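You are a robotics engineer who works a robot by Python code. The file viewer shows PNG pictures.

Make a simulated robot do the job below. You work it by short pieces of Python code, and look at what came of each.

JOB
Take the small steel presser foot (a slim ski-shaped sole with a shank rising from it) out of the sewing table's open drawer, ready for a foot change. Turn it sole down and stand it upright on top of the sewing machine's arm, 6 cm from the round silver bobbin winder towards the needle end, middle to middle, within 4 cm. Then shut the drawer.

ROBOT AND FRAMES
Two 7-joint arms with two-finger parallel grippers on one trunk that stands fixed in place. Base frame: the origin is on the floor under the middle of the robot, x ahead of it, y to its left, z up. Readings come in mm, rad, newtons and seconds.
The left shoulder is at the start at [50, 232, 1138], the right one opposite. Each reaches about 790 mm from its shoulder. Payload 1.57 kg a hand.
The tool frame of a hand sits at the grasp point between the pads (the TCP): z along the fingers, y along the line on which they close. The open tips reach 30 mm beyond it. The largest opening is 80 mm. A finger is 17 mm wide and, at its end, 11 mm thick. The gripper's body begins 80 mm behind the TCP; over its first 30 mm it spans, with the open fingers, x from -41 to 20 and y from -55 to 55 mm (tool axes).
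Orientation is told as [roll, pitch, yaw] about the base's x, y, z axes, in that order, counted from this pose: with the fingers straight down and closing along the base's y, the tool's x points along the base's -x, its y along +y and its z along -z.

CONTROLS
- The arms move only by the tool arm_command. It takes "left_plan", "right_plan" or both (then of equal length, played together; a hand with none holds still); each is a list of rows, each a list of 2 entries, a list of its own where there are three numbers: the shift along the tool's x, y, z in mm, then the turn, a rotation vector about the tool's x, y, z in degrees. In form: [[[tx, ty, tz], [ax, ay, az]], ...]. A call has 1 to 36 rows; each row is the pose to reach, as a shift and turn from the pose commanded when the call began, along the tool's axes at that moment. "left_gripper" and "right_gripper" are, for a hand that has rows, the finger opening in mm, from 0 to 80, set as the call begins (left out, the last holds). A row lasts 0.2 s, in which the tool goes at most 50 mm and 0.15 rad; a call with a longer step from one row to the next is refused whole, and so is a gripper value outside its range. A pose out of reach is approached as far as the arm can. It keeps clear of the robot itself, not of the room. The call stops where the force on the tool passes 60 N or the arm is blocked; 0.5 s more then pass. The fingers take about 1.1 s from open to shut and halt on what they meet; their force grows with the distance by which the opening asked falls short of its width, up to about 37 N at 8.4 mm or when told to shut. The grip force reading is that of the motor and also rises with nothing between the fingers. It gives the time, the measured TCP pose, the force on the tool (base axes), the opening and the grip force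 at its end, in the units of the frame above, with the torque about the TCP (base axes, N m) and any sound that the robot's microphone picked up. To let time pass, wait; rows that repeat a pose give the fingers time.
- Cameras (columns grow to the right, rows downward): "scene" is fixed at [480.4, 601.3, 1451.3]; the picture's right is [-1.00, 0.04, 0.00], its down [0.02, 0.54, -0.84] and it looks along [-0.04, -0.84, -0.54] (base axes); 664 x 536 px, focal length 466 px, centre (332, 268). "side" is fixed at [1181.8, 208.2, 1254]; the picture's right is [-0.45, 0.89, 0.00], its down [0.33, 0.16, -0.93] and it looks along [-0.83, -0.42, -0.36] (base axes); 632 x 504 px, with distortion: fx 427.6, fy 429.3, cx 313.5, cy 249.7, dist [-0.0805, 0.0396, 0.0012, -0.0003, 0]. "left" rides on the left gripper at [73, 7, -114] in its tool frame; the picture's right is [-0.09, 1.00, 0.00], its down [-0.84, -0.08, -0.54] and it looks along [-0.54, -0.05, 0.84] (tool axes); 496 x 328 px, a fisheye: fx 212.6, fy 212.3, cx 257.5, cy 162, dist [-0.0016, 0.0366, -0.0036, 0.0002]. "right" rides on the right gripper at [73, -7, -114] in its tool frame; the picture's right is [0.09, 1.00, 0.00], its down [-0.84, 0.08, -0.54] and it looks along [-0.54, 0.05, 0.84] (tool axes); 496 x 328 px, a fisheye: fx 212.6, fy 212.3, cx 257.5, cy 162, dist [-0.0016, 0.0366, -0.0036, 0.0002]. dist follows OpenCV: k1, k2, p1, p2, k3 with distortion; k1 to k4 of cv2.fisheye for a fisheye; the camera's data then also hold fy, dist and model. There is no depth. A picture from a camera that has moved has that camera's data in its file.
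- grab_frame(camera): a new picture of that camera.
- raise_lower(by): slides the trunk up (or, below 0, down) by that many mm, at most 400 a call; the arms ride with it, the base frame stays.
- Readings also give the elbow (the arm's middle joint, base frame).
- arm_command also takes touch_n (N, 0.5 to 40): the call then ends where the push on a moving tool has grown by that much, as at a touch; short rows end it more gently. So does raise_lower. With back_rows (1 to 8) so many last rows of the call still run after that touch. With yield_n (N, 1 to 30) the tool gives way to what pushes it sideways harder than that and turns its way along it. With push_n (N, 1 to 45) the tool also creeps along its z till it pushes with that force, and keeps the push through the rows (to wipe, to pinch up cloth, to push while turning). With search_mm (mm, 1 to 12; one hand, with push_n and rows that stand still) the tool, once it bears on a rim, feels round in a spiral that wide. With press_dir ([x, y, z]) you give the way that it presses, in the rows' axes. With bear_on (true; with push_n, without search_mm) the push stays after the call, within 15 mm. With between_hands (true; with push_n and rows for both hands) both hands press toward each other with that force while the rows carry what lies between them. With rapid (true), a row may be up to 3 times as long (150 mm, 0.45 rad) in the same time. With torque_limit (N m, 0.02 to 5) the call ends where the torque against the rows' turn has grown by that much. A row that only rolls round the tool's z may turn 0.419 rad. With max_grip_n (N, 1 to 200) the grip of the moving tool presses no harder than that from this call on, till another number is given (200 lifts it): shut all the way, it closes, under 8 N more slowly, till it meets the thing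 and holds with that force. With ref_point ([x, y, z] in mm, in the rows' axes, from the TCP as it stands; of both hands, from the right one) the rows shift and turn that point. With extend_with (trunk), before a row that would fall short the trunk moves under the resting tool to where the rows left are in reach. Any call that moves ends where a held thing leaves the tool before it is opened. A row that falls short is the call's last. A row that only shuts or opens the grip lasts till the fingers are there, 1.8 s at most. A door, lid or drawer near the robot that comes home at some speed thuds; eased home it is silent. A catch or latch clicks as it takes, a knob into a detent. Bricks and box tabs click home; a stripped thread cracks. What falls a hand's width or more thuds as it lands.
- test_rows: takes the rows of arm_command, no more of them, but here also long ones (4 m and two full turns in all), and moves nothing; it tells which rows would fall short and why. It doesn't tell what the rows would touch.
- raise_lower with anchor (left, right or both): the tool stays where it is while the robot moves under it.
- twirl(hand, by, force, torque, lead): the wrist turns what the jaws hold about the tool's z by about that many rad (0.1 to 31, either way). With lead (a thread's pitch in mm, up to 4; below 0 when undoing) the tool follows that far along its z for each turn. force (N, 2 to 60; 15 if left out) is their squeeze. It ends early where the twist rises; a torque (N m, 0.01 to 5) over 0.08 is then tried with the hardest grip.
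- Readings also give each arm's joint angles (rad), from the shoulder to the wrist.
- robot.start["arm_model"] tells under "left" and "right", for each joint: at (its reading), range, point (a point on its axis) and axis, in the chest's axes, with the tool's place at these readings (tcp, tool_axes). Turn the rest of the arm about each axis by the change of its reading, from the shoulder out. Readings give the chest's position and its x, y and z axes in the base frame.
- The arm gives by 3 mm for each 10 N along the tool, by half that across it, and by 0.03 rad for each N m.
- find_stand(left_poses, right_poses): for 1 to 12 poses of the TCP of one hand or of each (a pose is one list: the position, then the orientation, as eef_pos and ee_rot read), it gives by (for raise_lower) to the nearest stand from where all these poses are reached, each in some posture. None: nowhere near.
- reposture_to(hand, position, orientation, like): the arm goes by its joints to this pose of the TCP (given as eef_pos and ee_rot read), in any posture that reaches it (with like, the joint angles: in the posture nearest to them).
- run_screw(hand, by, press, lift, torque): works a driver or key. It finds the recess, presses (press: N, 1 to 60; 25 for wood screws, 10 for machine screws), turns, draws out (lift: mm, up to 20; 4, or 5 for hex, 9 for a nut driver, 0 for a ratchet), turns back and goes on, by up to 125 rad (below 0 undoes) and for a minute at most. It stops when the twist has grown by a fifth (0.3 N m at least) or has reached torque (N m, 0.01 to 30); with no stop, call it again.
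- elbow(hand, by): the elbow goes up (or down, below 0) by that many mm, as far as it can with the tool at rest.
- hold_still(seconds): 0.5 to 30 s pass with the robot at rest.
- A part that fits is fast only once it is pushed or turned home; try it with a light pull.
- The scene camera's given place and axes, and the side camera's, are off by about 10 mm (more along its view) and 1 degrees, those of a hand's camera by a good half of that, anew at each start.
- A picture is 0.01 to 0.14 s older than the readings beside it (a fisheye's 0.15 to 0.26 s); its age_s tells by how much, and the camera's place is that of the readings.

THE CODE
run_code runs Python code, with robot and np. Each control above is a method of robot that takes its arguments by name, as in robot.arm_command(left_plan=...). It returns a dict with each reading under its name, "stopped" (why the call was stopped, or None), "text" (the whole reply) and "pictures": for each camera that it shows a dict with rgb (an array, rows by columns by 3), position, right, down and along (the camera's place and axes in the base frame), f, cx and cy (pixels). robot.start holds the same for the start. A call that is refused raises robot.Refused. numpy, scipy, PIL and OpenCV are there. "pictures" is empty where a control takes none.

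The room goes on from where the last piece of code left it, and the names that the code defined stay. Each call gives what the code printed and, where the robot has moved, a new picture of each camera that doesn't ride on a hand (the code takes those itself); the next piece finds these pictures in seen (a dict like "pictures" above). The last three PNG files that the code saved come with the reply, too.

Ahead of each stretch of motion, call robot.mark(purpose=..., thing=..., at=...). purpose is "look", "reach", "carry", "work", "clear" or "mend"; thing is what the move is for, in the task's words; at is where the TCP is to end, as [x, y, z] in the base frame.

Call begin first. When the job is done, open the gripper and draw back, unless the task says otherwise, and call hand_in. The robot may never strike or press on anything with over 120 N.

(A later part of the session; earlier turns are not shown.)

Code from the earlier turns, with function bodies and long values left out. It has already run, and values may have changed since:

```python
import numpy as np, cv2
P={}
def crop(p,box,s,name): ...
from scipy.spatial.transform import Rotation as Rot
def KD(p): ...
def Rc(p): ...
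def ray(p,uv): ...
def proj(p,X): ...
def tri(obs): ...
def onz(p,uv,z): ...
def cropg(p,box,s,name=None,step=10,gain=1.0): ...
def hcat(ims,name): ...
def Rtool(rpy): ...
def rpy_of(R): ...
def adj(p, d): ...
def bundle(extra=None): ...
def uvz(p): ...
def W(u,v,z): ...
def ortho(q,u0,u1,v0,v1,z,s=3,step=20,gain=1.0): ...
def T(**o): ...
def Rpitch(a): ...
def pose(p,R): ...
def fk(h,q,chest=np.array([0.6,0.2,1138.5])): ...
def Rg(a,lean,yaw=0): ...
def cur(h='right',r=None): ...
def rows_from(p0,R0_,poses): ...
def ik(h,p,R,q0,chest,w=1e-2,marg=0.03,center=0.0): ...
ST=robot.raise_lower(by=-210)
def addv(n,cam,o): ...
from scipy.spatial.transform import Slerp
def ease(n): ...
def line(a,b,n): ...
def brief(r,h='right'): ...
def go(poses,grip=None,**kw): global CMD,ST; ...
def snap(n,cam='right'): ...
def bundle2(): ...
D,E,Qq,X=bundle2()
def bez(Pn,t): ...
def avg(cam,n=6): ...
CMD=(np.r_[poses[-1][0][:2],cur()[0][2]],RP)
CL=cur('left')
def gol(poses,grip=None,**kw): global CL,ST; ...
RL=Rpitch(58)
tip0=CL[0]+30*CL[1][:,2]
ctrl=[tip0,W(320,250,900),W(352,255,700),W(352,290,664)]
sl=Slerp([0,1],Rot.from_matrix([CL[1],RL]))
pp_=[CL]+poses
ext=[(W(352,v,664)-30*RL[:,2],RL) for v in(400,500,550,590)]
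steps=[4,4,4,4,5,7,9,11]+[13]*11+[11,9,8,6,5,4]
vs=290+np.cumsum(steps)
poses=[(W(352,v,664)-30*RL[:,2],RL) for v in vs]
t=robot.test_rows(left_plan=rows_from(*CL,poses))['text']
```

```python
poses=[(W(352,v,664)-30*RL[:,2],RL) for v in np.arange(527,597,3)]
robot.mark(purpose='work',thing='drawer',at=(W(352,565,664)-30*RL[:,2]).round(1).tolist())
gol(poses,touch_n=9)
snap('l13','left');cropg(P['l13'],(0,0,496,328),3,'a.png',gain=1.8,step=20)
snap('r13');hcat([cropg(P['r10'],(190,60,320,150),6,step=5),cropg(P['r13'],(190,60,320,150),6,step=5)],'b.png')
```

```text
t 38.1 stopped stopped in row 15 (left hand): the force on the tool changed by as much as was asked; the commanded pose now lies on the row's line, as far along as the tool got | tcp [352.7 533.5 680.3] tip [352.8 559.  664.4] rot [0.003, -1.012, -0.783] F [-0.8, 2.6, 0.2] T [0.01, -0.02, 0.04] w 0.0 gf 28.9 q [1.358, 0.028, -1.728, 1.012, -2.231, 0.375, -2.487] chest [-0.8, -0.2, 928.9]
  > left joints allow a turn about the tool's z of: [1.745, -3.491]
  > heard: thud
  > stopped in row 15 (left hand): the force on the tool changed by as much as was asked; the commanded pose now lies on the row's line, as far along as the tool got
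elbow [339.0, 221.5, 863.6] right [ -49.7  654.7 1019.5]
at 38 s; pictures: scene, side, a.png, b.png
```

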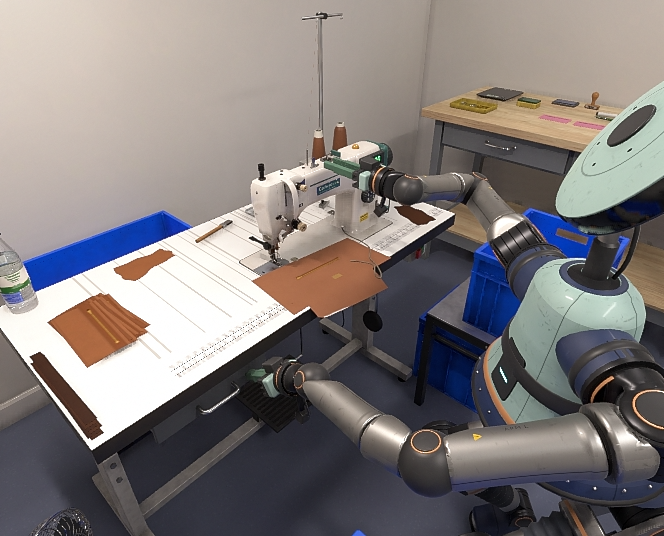

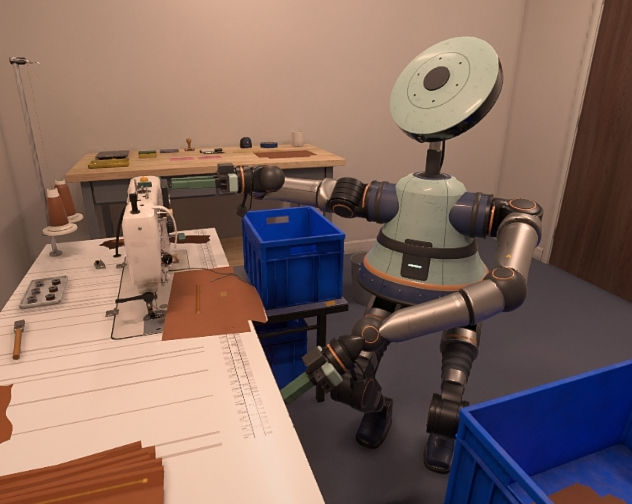

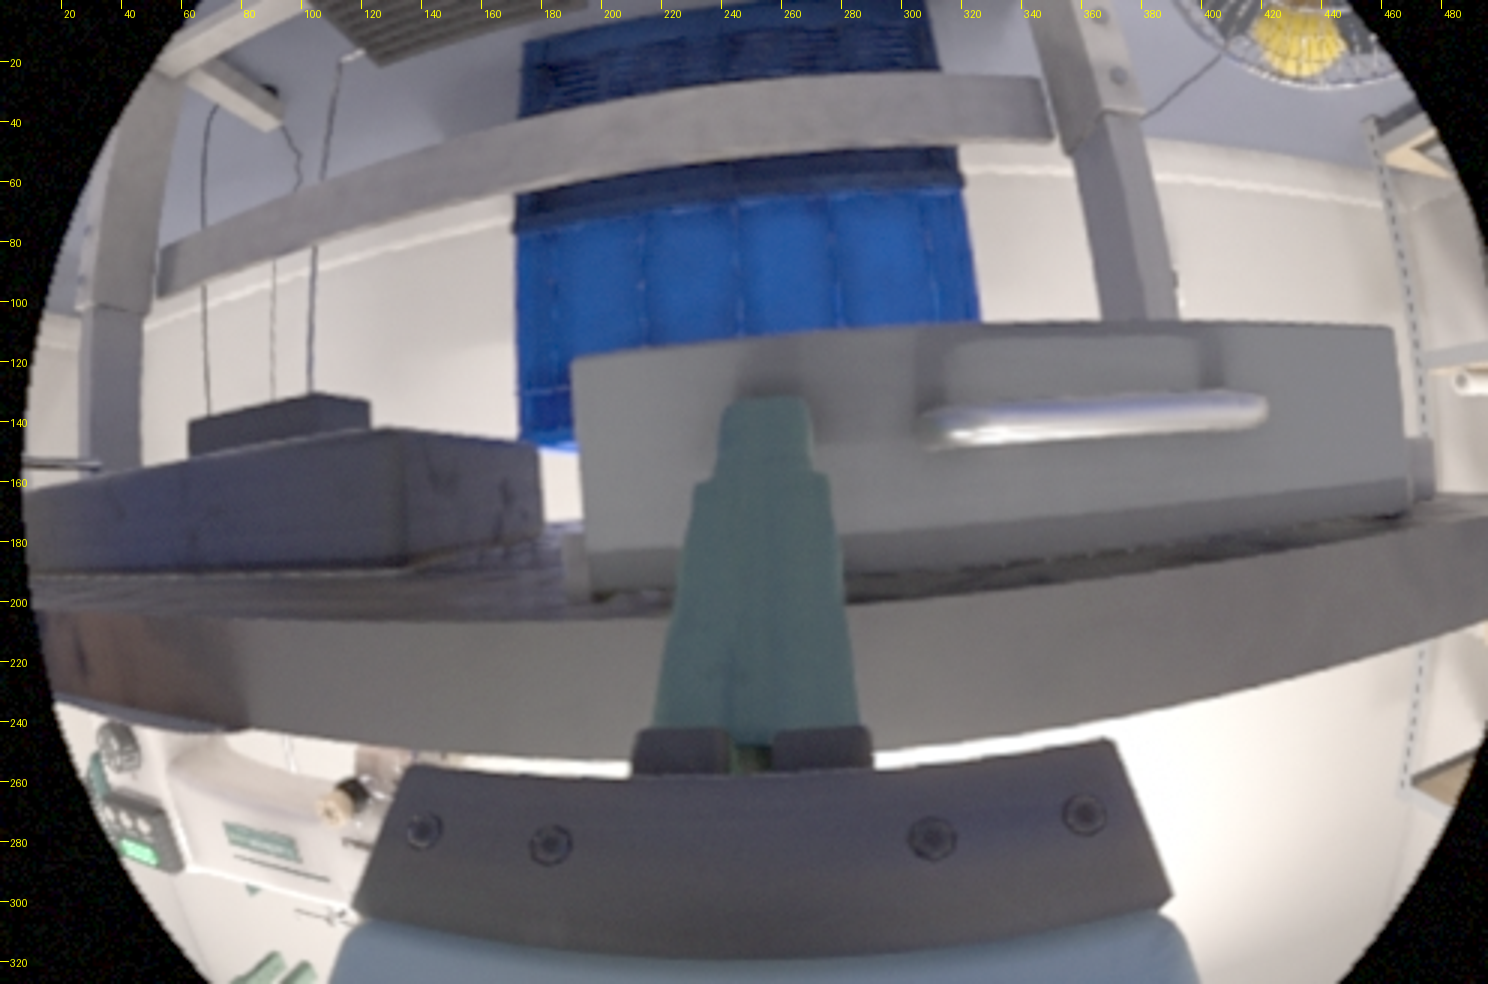

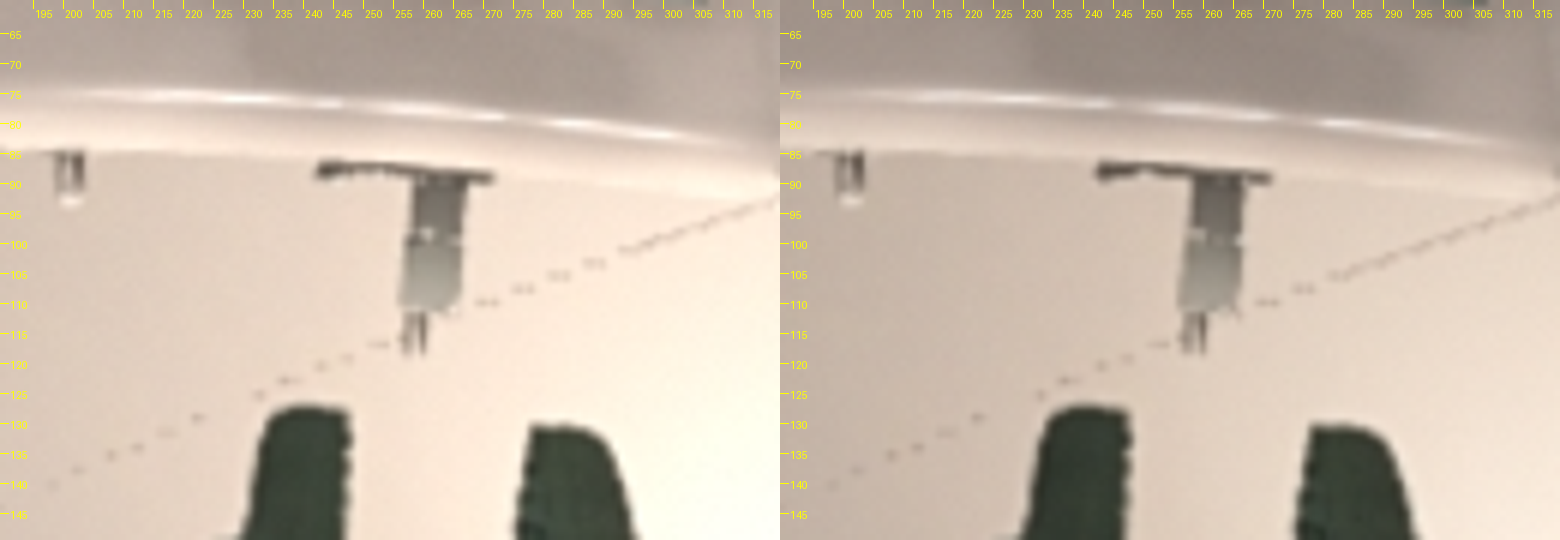

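```python
RL2=Rpitch(50);RR2=Rpitch(72)
pl=W(320,430,730)-30*RL2[:,2]; pr=W(-30,615,1025)-30*RR2[:,2]
lp=line(CL,(pl,RL2),7); rp=line(CMD,(pr,RR2),7)
a=dict(left_plan=rows_from(*CL,lp),right_plan=rows_from(*CMD,rp))
t=robot.test_rows(**a)['text'];print(t)
before=dict(seen)
if 'every row' in t:
    robot.mark(purpose='clear',thing='drawer',at=pl.round(1).tolist())
    ST=robot.arm_command(**a,left_gripper=80,right_gripper=80);brief(ST,'left');brief(ST,'right')
    CL=lp[-1];CMD=rp[-1]
SF={c:avg(c,4) for c in('scene','side')};snap('r14');snap('l14','left')
hcat([cropg(SF['scene'],(292,135,347,185),11,step=5),cropg(SF['side'],(120,165,175,215),11,step=5),cropg(P['r14'],(170,70,300,170),6)],'a.png')
hcat([cropg(before['scene'],(130,340,290,460),5,gain=1.7),cropg(SF['scene'],(130,340,290,460),5,gain=1.7)],'b.png')
cropg(P['l14'],(0,0,496,328),3,'c.png',gain=1.8,step=20)
```

```text
every row is in reach
t 40.0 stopped None | tcp [318.8 408.  747.6] tip [319.  430.9 728.3] rot [0.006, -0.873, -0.786] F [0.0, 0.5, 1.0] T [0.0, 0.01, 0.0] w 79.6 gf 0.0 q [1.518, 0.387, -1.66, 1.772, -2.29, 0.815, -2.243] chest [-0.8, -0.4, 928.9]
  > left joints allow a turn about the tool's z of: [2.094, -4.014]
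  > right joints allow a turn about the tool's z of: [1.745, -4.363]
t 40.0 stopped None | tcp [ -29.5  586.9 1035.1] tip [ -29.5  615.5 1026. ] rot [-0.001, -1.262, -0.786] F [-1.0, -0.6, -0.2] T [0.02, -0.03, 0.02] w 80.0 gf 0.0 q [2.552, 1.344, -1.874, 2.304, 0.84, -1.895, 1.314] chest [-0.8, -0.4, 928.9]
  > left joints allow a turn about the tool's z of: [2.094, -4.014]
  > right joints allow a turn about the tool's z of: [1.745, -4.363]
at 40 s; pictures: scene, side, a.png, b.png, c.png
```

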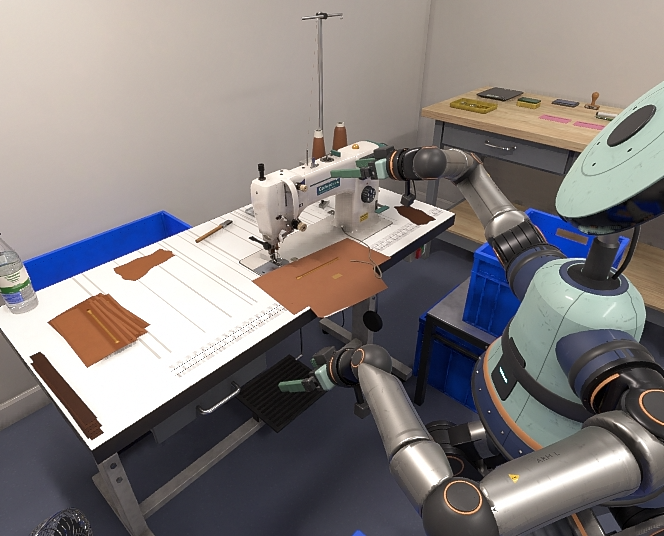

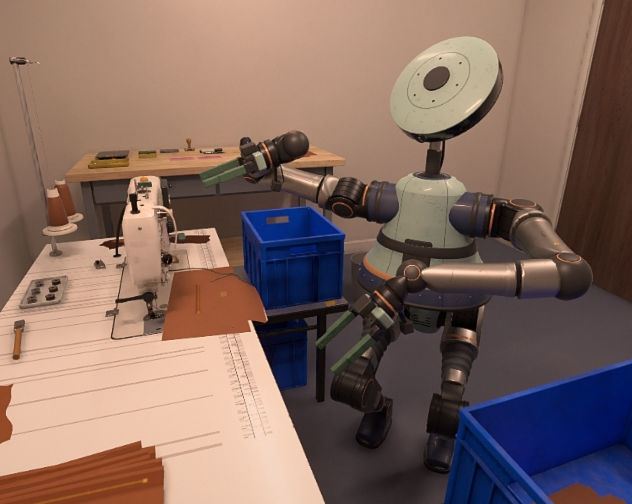

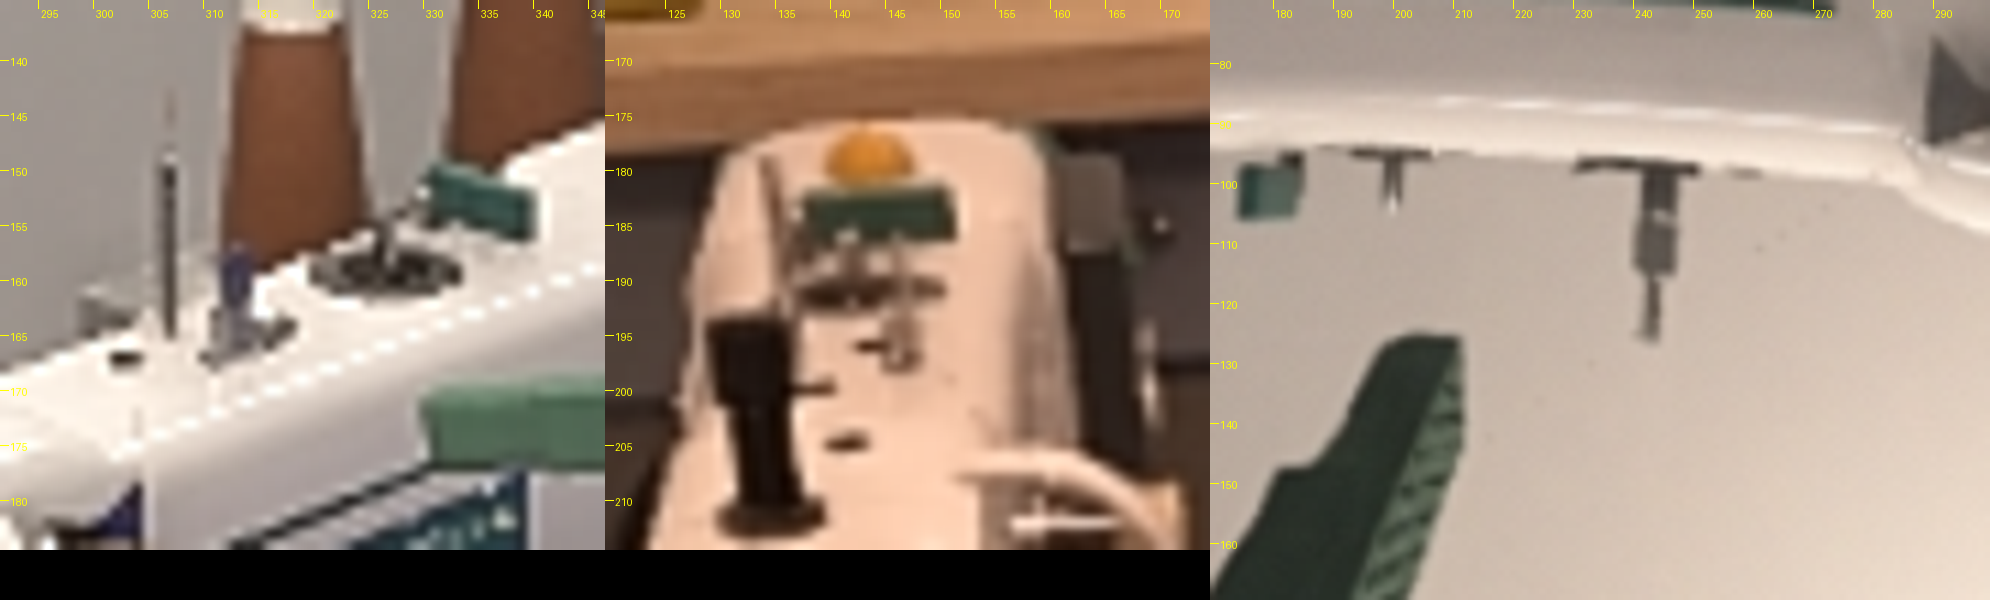

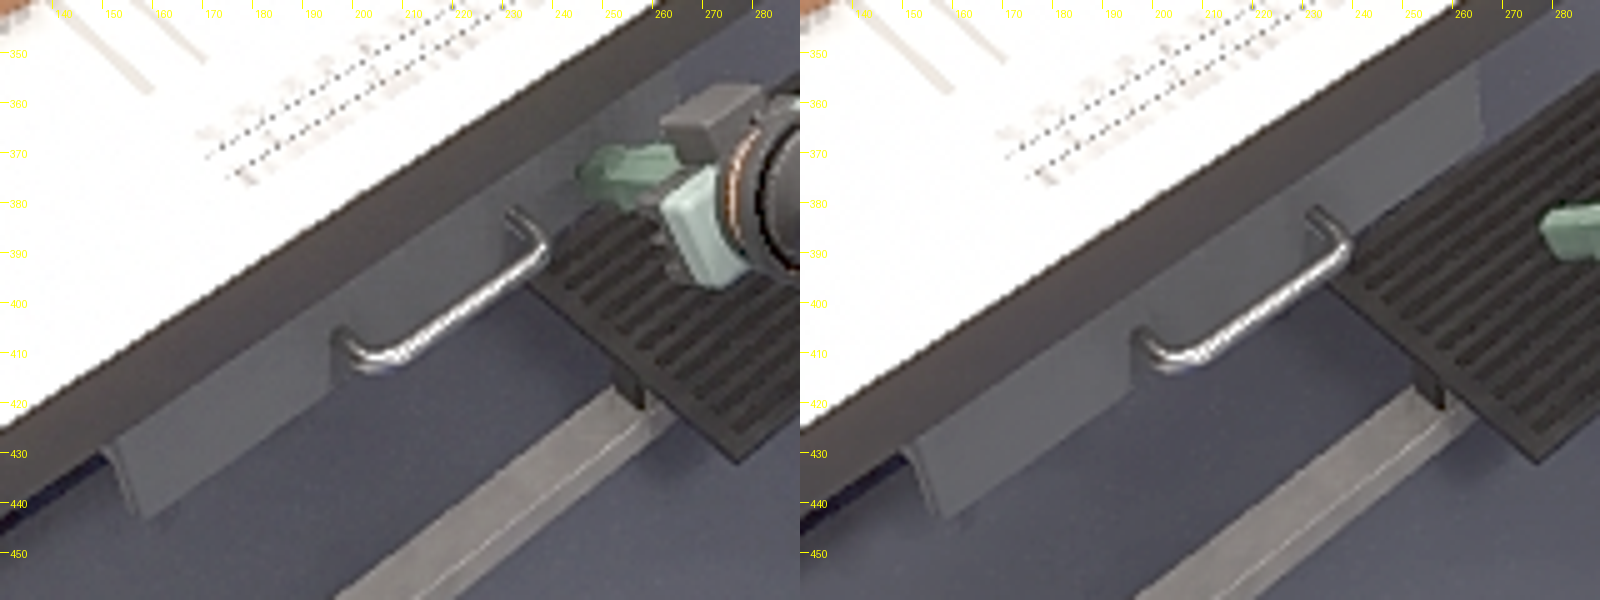

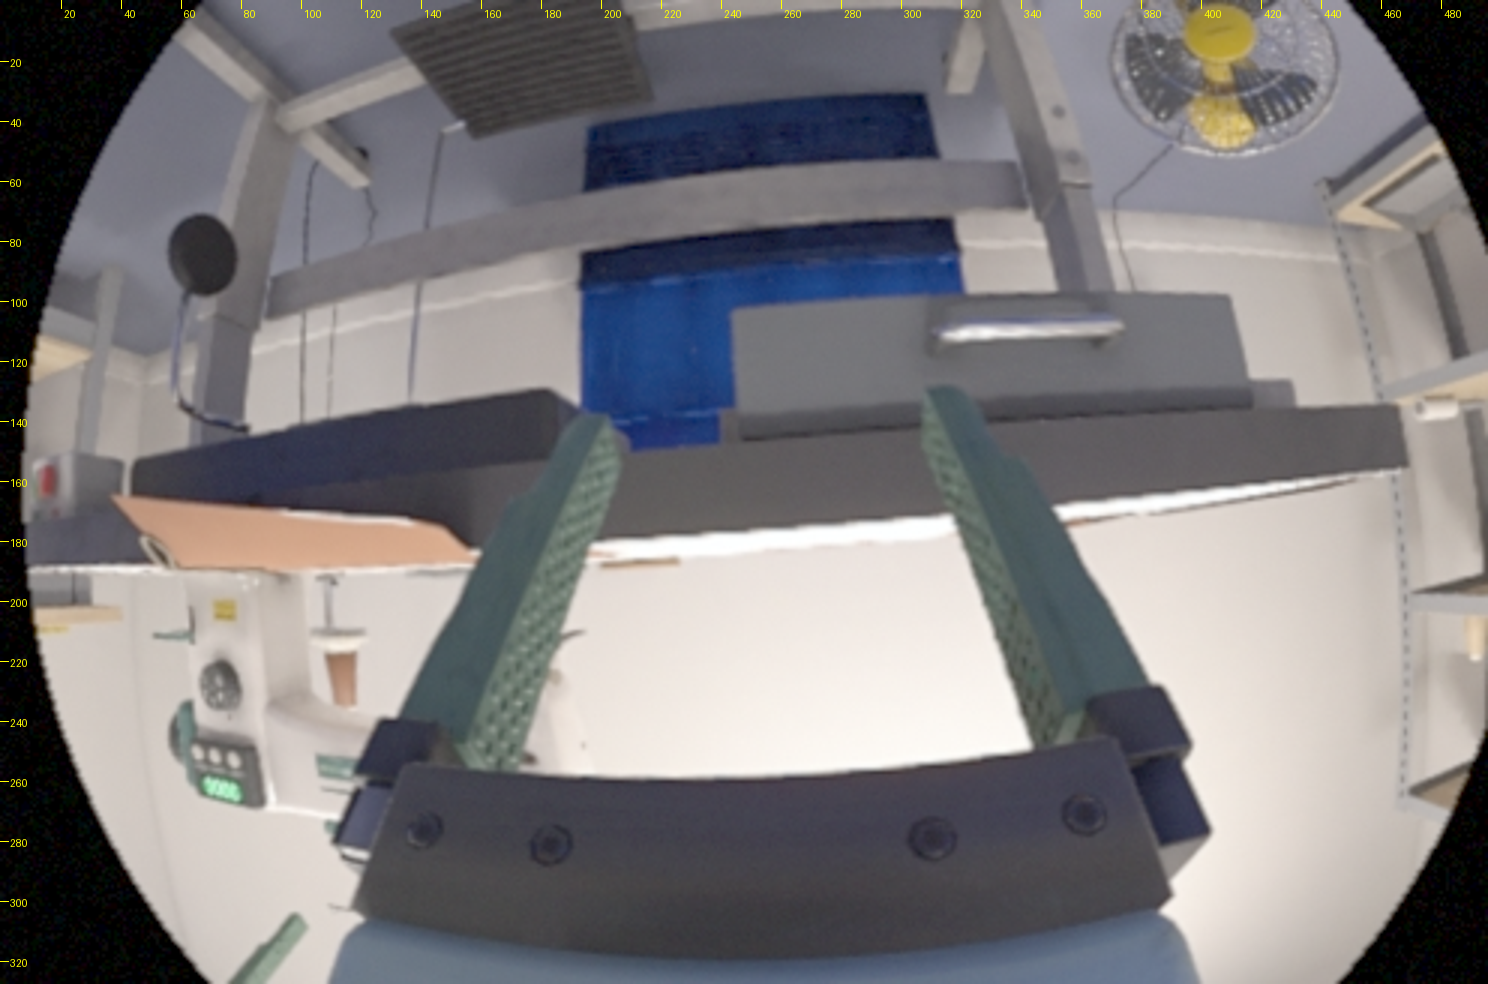

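Request:
hand_in()

```text
Handed in.
```

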